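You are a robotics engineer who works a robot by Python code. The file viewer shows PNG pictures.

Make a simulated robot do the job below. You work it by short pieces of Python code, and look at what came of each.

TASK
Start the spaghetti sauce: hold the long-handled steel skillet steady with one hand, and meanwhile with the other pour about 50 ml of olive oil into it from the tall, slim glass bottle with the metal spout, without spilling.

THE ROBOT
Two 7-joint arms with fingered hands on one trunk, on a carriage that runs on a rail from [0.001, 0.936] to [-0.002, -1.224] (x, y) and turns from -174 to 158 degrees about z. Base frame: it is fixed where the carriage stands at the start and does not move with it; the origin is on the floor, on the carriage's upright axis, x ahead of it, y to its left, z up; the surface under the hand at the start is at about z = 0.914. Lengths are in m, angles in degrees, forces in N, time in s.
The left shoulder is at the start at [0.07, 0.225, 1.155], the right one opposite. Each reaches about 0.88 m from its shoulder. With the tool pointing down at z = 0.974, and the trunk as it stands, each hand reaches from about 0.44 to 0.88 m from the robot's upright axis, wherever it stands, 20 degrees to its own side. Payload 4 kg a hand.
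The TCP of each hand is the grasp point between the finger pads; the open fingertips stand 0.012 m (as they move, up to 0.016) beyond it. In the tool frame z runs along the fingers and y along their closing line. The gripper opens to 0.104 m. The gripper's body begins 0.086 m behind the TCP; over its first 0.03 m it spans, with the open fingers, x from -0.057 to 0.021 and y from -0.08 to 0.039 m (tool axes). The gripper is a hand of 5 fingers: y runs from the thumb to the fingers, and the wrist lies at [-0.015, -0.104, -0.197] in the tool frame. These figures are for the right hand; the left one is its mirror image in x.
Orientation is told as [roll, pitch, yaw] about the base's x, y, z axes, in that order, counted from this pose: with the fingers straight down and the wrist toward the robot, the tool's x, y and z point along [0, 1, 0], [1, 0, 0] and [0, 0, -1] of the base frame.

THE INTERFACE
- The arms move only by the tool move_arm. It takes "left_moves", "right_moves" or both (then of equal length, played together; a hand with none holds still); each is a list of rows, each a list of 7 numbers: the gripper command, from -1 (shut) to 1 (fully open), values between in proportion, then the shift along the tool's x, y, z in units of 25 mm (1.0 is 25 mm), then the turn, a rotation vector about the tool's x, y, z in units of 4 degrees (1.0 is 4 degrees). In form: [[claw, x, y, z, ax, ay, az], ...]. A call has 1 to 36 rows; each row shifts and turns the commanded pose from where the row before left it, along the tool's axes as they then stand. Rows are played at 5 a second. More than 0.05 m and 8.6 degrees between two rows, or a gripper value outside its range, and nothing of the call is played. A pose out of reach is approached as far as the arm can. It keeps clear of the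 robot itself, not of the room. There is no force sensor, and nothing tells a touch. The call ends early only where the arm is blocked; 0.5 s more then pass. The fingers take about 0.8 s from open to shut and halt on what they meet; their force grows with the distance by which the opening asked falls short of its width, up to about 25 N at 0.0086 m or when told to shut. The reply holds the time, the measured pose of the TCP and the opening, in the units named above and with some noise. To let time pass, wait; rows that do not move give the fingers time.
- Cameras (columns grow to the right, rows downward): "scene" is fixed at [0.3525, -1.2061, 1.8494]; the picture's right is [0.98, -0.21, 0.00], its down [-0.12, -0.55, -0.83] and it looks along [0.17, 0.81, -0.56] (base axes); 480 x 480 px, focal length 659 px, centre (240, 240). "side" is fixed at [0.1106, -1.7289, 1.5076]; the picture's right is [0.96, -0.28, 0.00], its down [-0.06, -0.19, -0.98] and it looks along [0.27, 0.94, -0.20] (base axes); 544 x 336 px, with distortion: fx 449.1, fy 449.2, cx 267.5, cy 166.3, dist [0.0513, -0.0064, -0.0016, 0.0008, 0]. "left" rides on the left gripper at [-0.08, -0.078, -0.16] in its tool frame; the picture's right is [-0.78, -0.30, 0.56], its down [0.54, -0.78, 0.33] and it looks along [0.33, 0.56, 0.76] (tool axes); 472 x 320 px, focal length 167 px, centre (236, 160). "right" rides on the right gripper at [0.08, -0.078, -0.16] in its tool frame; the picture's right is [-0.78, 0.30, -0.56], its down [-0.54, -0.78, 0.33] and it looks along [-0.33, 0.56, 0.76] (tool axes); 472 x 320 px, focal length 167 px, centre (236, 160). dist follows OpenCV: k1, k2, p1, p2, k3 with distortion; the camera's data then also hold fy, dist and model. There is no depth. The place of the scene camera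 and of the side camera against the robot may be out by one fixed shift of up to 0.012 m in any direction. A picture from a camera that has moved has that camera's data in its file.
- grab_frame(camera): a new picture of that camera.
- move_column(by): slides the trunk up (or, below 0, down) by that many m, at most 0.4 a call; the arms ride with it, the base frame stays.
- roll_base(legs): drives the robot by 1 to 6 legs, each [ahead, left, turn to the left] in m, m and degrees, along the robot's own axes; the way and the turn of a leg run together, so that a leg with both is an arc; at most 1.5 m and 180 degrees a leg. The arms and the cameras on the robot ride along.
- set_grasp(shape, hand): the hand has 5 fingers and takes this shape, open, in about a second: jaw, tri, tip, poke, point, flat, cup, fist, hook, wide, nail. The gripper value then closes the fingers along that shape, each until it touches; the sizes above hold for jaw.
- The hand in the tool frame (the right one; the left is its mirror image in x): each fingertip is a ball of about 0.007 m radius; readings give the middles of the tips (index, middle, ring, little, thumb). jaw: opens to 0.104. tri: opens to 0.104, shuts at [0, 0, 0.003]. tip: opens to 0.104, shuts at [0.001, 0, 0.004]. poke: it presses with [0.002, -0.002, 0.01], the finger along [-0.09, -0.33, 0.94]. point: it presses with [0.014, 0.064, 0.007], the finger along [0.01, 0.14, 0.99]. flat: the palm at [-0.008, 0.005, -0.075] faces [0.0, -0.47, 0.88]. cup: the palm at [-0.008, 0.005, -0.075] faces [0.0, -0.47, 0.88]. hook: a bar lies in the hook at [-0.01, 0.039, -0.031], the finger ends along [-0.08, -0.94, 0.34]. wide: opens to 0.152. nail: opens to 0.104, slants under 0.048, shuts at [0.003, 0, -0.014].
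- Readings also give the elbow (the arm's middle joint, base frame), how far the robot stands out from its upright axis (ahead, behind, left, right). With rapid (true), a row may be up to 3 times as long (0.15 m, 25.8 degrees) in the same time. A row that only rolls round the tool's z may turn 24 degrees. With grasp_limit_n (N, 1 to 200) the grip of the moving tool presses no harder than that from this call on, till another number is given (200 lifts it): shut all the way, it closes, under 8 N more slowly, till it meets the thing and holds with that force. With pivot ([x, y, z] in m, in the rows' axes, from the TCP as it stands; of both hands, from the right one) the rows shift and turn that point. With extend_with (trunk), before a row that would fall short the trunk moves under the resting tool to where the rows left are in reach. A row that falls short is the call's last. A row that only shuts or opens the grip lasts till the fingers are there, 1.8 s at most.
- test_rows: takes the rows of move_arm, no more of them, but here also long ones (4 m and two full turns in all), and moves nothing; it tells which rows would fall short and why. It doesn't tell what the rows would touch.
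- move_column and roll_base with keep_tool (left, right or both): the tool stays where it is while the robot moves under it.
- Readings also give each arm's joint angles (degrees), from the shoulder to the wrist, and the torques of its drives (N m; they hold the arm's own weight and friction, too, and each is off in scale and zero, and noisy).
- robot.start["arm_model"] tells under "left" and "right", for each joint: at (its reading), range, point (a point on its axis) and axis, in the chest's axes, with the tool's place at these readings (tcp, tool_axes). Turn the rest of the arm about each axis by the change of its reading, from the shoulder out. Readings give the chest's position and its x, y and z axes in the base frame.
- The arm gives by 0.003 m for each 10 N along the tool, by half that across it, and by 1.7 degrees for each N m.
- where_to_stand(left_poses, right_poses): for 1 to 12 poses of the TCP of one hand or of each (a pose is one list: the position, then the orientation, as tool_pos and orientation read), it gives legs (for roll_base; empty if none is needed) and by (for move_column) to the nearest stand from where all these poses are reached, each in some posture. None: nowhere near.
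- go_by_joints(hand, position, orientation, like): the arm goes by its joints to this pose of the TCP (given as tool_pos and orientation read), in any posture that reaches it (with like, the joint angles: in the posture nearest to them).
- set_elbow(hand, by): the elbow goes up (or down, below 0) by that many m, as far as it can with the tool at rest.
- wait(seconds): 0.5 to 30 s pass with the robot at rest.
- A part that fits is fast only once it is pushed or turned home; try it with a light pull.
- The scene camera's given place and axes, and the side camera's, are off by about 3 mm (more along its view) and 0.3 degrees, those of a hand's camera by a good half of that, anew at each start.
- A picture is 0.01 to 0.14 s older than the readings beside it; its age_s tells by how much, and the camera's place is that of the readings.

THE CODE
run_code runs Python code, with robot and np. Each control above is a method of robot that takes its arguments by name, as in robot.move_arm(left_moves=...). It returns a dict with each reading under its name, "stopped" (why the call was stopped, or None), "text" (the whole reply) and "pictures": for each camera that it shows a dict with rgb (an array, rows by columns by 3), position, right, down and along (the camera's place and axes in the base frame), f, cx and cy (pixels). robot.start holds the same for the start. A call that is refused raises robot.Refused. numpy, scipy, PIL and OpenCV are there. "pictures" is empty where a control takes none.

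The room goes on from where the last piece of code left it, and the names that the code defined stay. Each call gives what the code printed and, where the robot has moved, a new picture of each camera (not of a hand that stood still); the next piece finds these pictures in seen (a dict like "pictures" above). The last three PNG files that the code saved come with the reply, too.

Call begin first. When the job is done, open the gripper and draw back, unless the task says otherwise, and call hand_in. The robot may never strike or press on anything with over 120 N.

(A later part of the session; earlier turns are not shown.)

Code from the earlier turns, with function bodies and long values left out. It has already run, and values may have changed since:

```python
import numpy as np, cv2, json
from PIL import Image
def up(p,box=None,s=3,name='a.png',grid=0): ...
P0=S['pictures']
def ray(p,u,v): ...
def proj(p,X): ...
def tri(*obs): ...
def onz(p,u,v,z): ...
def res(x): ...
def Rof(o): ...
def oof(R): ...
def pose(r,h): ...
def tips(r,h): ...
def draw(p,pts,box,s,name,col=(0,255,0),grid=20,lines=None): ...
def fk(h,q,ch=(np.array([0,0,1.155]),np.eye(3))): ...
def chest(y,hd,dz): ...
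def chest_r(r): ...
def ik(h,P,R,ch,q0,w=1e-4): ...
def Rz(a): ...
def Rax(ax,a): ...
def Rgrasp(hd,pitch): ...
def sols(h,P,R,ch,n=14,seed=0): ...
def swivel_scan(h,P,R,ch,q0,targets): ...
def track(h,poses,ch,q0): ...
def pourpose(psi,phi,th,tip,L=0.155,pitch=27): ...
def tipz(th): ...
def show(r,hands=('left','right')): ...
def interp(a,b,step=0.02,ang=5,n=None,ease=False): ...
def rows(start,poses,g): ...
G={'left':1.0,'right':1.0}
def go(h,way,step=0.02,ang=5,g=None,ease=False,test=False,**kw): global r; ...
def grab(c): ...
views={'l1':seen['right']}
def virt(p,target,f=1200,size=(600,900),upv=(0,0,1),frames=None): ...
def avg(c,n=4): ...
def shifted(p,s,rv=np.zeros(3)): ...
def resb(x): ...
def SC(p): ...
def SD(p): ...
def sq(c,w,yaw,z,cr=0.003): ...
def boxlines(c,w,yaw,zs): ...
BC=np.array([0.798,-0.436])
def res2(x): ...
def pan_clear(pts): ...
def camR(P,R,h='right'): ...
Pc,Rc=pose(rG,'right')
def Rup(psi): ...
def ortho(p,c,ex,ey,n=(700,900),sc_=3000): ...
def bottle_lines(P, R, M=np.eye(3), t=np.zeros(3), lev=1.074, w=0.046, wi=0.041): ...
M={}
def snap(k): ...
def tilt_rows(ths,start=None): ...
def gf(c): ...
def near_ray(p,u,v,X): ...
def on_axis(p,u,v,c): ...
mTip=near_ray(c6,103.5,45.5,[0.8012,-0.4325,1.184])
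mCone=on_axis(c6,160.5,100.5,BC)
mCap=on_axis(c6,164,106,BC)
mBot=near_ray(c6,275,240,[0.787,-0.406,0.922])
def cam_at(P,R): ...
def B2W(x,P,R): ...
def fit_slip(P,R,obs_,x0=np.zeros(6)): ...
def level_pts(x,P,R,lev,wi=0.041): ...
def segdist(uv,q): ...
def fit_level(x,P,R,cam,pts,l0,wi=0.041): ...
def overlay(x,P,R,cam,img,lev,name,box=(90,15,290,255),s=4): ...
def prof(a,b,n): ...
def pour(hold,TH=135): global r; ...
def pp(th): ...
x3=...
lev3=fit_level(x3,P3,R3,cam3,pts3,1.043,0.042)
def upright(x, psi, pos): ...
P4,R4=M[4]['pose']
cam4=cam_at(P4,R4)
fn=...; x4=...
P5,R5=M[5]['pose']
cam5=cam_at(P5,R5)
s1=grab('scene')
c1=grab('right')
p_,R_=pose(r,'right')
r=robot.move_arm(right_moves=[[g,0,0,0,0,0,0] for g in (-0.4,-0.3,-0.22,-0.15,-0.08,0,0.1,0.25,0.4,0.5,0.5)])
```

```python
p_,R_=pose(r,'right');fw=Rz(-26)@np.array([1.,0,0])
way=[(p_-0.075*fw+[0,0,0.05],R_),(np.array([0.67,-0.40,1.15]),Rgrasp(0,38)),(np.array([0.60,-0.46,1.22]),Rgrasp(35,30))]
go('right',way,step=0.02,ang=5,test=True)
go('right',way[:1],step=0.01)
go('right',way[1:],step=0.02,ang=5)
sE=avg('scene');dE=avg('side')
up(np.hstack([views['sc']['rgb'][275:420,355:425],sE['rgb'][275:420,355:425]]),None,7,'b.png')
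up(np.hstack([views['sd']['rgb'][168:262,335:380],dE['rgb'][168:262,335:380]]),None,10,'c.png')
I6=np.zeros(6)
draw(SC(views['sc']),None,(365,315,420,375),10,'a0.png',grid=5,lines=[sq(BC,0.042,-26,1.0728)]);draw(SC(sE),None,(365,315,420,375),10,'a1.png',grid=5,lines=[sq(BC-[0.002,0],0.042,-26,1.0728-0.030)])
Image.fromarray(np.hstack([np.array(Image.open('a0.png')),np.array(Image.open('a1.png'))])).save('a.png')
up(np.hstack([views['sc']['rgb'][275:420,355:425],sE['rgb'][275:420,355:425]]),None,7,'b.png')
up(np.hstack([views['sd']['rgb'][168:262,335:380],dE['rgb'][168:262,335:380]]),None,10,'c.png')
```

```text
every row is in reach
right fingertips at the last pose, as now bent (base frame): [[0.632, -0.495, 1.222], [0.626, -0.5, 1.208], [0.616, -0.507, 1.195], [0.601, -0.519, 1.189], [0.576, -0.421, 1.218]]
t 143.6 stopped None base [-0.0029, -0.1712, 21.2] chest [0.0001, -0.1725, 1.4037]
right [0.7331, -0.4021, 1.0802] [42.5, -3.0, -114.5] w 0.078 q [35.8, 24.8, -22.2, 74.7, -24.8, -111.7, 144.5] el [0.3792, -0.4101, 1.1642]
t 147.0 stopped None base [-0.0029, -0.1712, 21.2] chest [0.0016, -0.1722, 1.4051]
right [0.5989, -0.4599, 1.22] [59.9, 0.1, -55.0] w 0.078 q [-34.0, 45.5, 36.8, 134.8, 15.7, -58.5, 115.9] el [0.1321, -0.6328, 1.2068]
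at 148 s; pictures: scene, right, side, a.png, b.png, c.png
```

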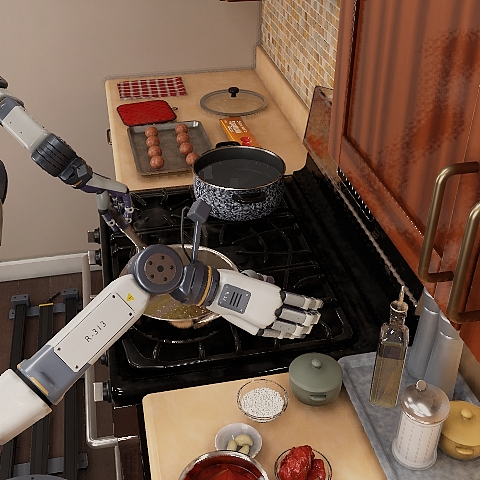

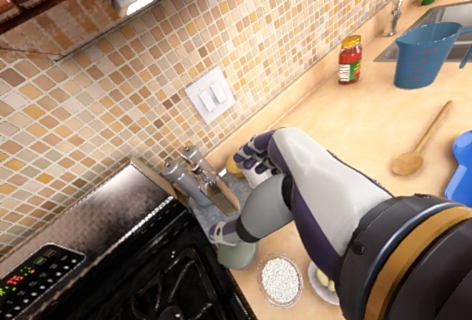

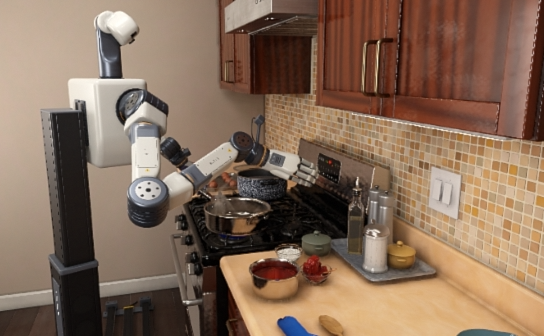

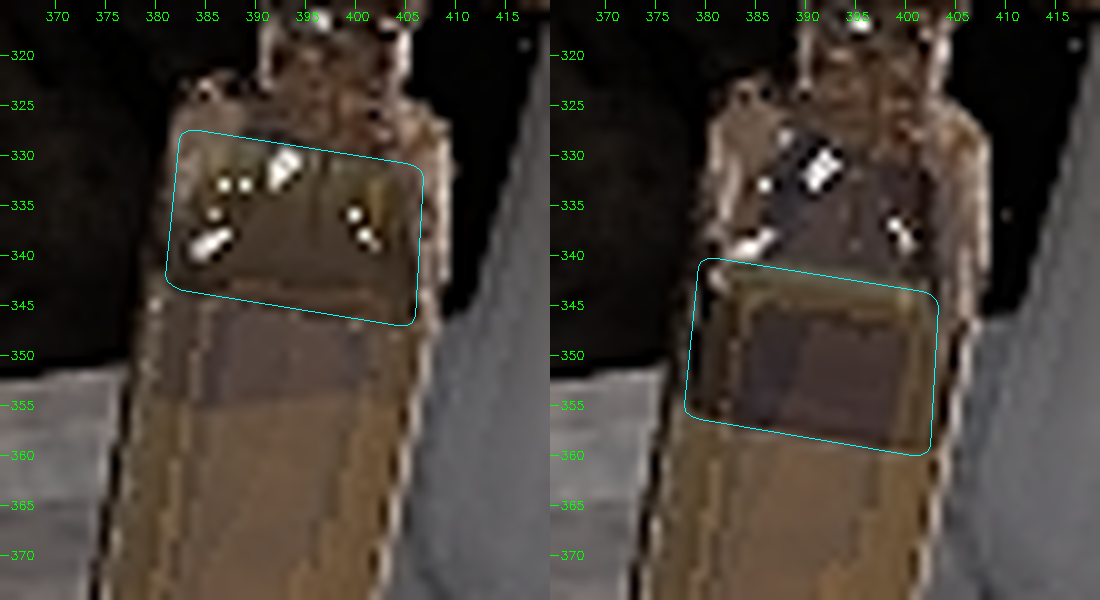

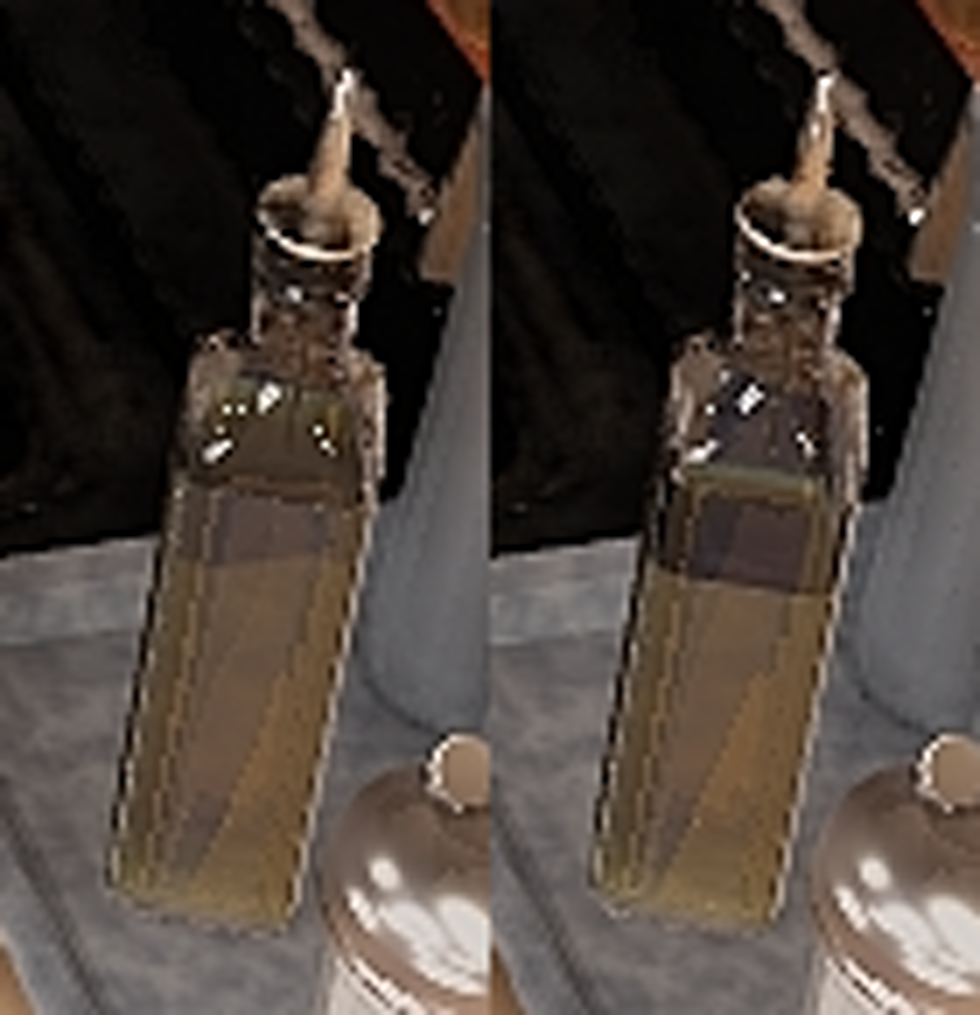

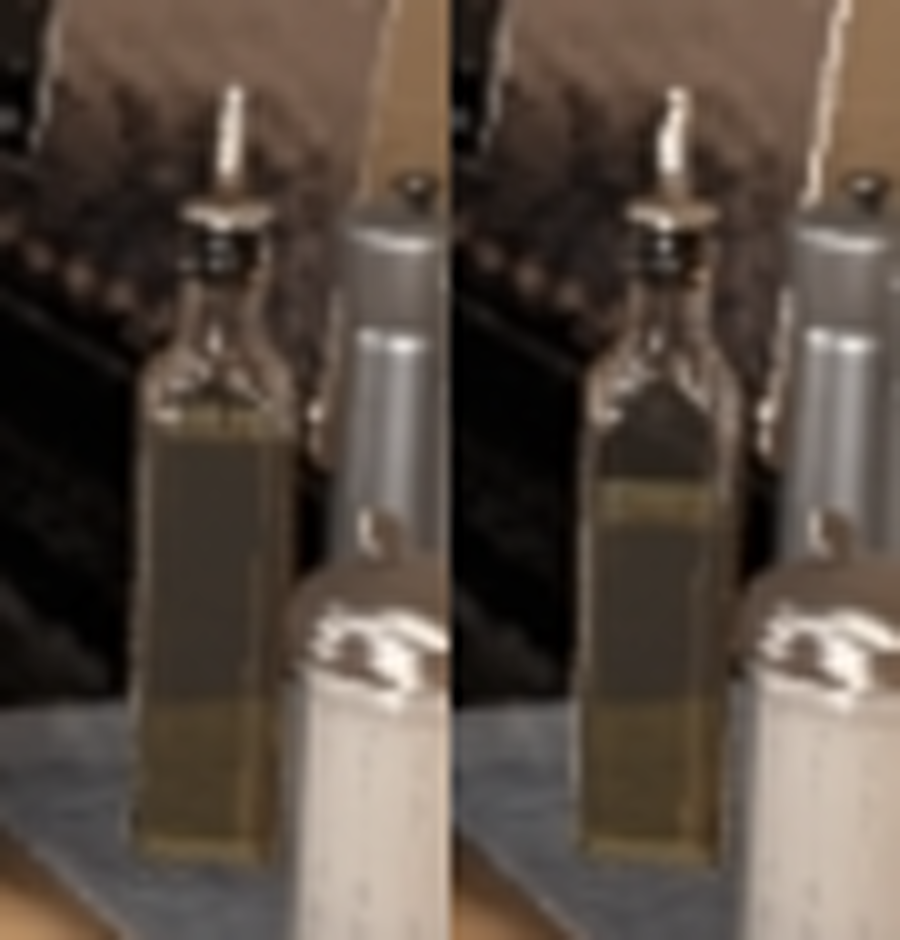

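```python
p_,R_=pose(r,'left')
go('left',[(p_+[0,0,-0.002],R_)],step=0.001)
r=robot.move_arm(left_moves=[[g,0,0,0,0,0,0] for g in (-0.8,-0.7,-0.62,-0.54,-0.46,-0.38,-0.3,-0.15,0.1,0.4,0.4)]);G['left']=0.4;show(r,('left',));print(r['left_fingertips'])
Le=grab('left');up(Le,(150,100,400,280),4,'a.png')
```

```text
t 148.6 stopped None base [-0.0029, -0.1712, 21.2] chest [0.0013, -0.1718, 1.4051]
left [0.3514, 0.0893, 1.0273] [-12.0, 0.1, 25.9] w 0.0099 q [55.6, 50.1, -93.5, 130.1, 15.1, -72.8, 100.2] el [0.0704, 0.3617, 1.2708]
t 153.4 stopped None base [-0.0029, -0.1712, 21.2] chest [0.0012, -0.1726, 1.4051]
left [0.3516, 0.0894, 1.0277] [-11.9, 0.1, 25.9] w 0.0704 q [55.7, 50.2, -93.4, 130.0, 15.3, -72.6, 100.1] el [0.071, 0.3623, 1.2744]
[[-0.006, 0.0443, 0.0038], [0.0113, 0.0446, 0.0037], [0.0269, 0.044, -0.0002], [0.0423, 0.0451, -0.013], [0.0003, -0.0453, 0.0026]]
at 153 s; pictures: scene, left, side, a.png
```

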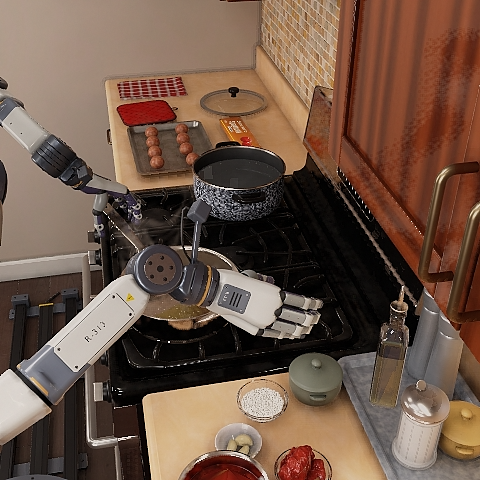

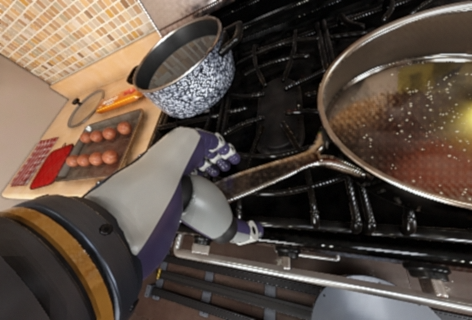

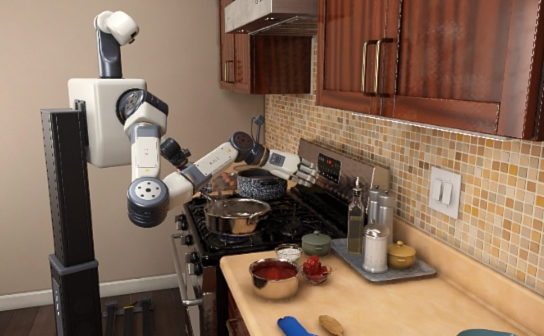

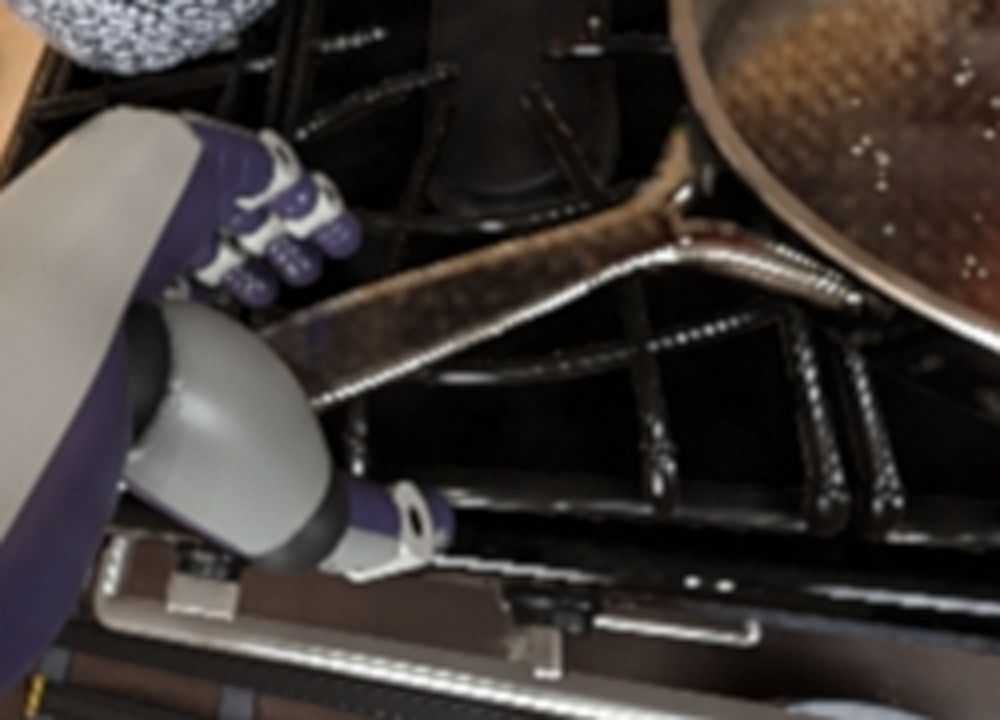

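```python
p_,R_=pose(r,'left')
way=[(p_+[0,0,0.07],R_),(np.array([0.42,0.12,1.24]),Rof([0,0,10]))]
go('left',way,test=True)
go('left',way[:1],step=0.012);go('left',way[1:],step=0.025,g=1.0,ease=True)
way=[(np.array([0.52,-0.62,1.24]),Rgrasp(20,30))]
go('right',way,test=True)
go('right',way,step=0.025,g=1.0,ease=True)
sF=avg('scene');dF=avg('side');lF=grab('left')
up(np.hstack([views['sc']['rgb'][170:480,80:480],sF['rgb'][170:480,80:480]]),None,2,'a.png')
up(np.vstack([P0['side']['rgb'][150:336,160:470],dF['rgb'][150:336,160:470]]),None,3,'b.png')
up(lF,(236,60,472,300),4,'c.png')
```

```text
every row is in reach
left fingertips at the last pose, as now bent (base frame): [[0.465, 0.121, 1.235], [0.462, 0.138, 1.235], [0.46, 0.154, 1.239], [0.458, 0.169, 1.252], [0.377, 0.112, 1.236]]
t 155.0 stopped None base [-0.0029, -0.1712, 21.2] chest [0.001, -0.1734, 1.4042]
left [0.3512, 0.0896, 1.0968] [-11.9, 0.1, 25.9] w 0.0704 q [63.4, 51.9, -88.6, 137.1, 26.7, -79.3, 97.8] el [0.0774, 0.373, 1.3017]
t 157.4 stopped None base [-0.0029, -0.1712, 21.2] chest [-0.0006, -0.1737, 1.4046]
left [0.4202, 0.1193, 1.2409] [-0.1, -0.2, 10.1] w 0.101 q [85.3, 46.9, -78.1, 125.5, 58.3, -83.6, 66.5] el [0.1268, 0.369, 1.3886]
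every row is in reach
right fingertips at the last pose, as now bent (base frame): [[0.544, -0.663, 1.243], [0.536, -0.666, 1.228], [0.526, -0.671, 1.215], [0.508, -0.679, 1.209], [0.508, -0.577, 1.238]]
t 160.0 stopped None base [-0.0029, -0.1712, 21.2] chest [0.0008, -0.1726, 1.4054]
right [0.5226, -0.6216, 1.2402] [60.1, 0.0, -69.5] w 0.0962 q [-49.3, 30.2, 65.5, 133.3, 30.7, -52.8, 103.5] el [0.0189, -0.6069, 1.2145]
at 163 s; pictures: scene, right, left, side, a.png, b.png, c.png
```

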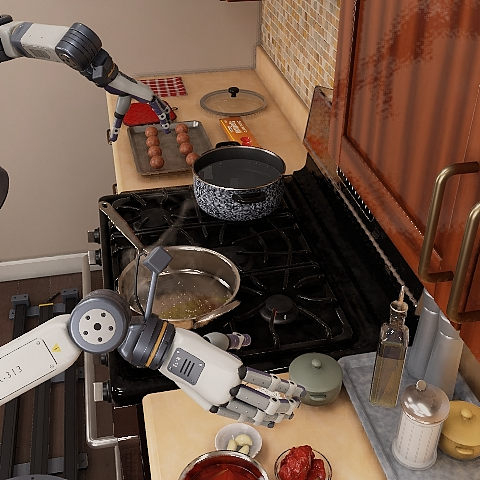

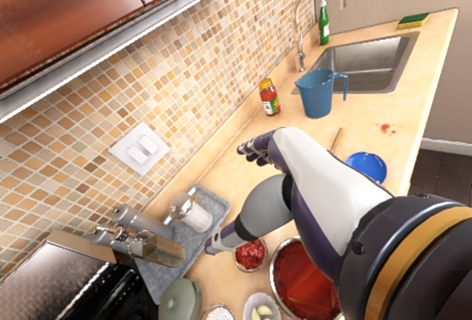

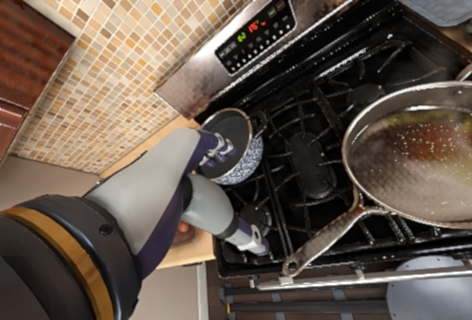

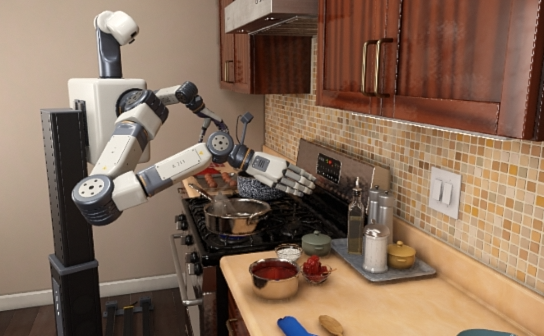

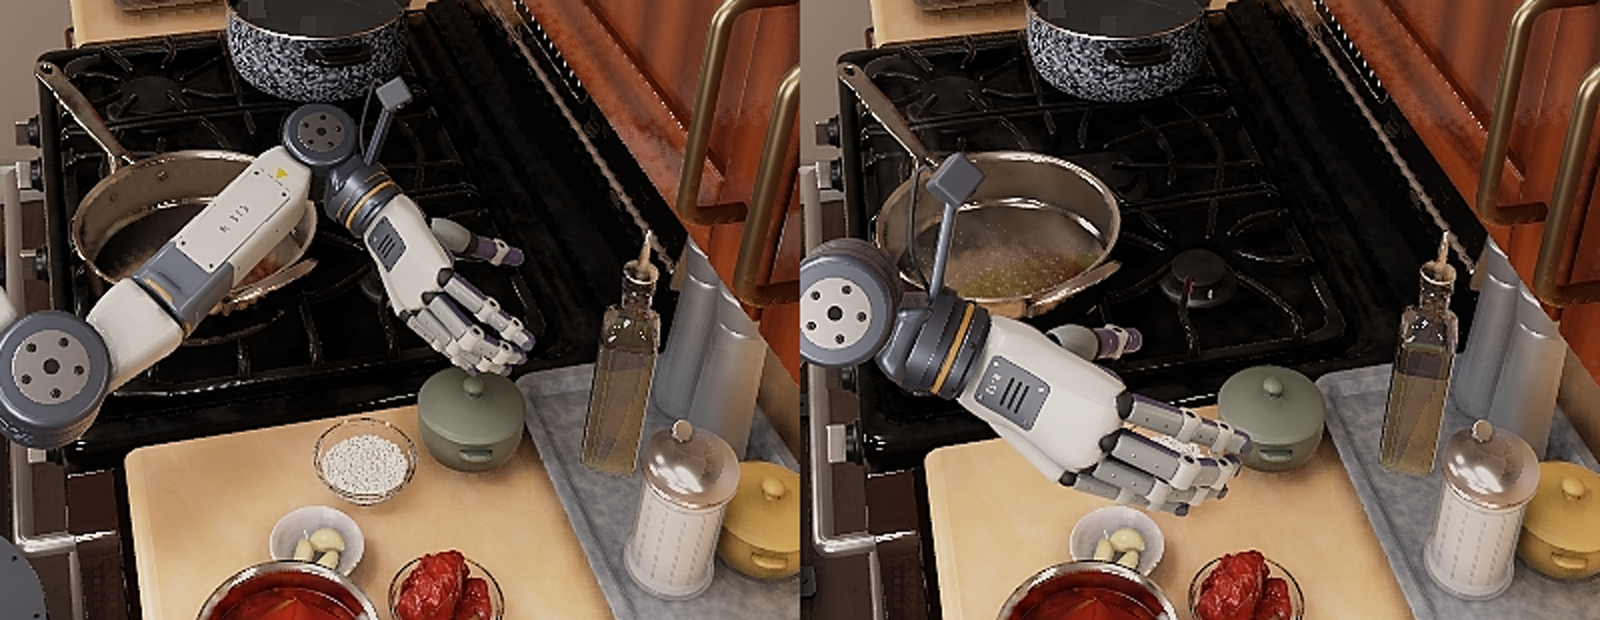

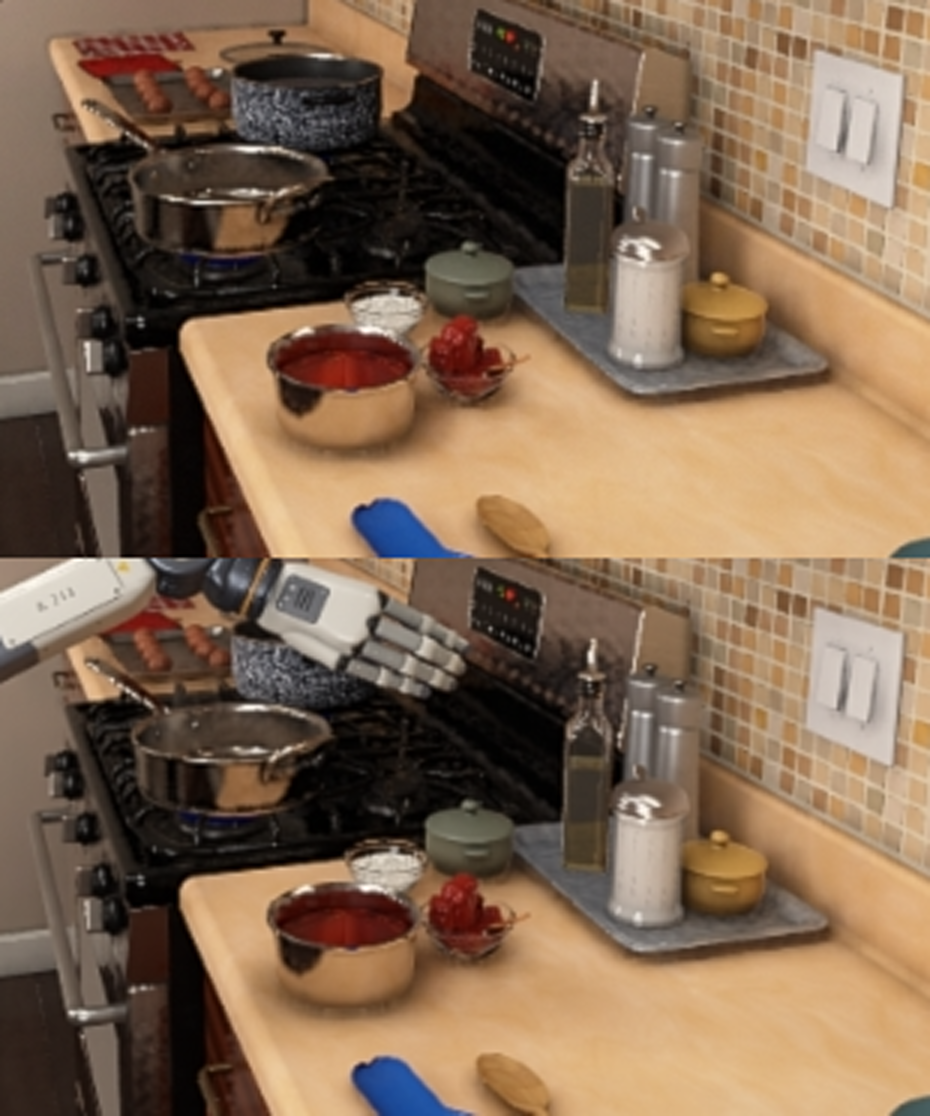

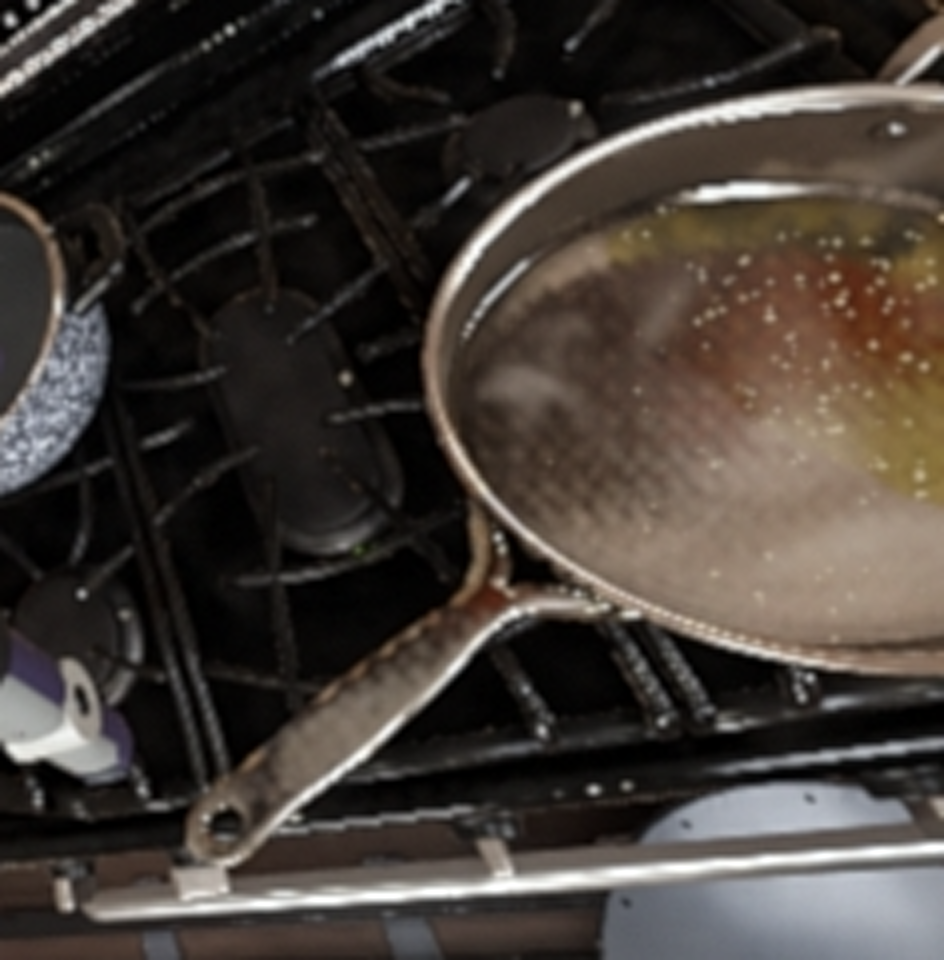

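Request:
hand_in()

```text
Handed in.
```

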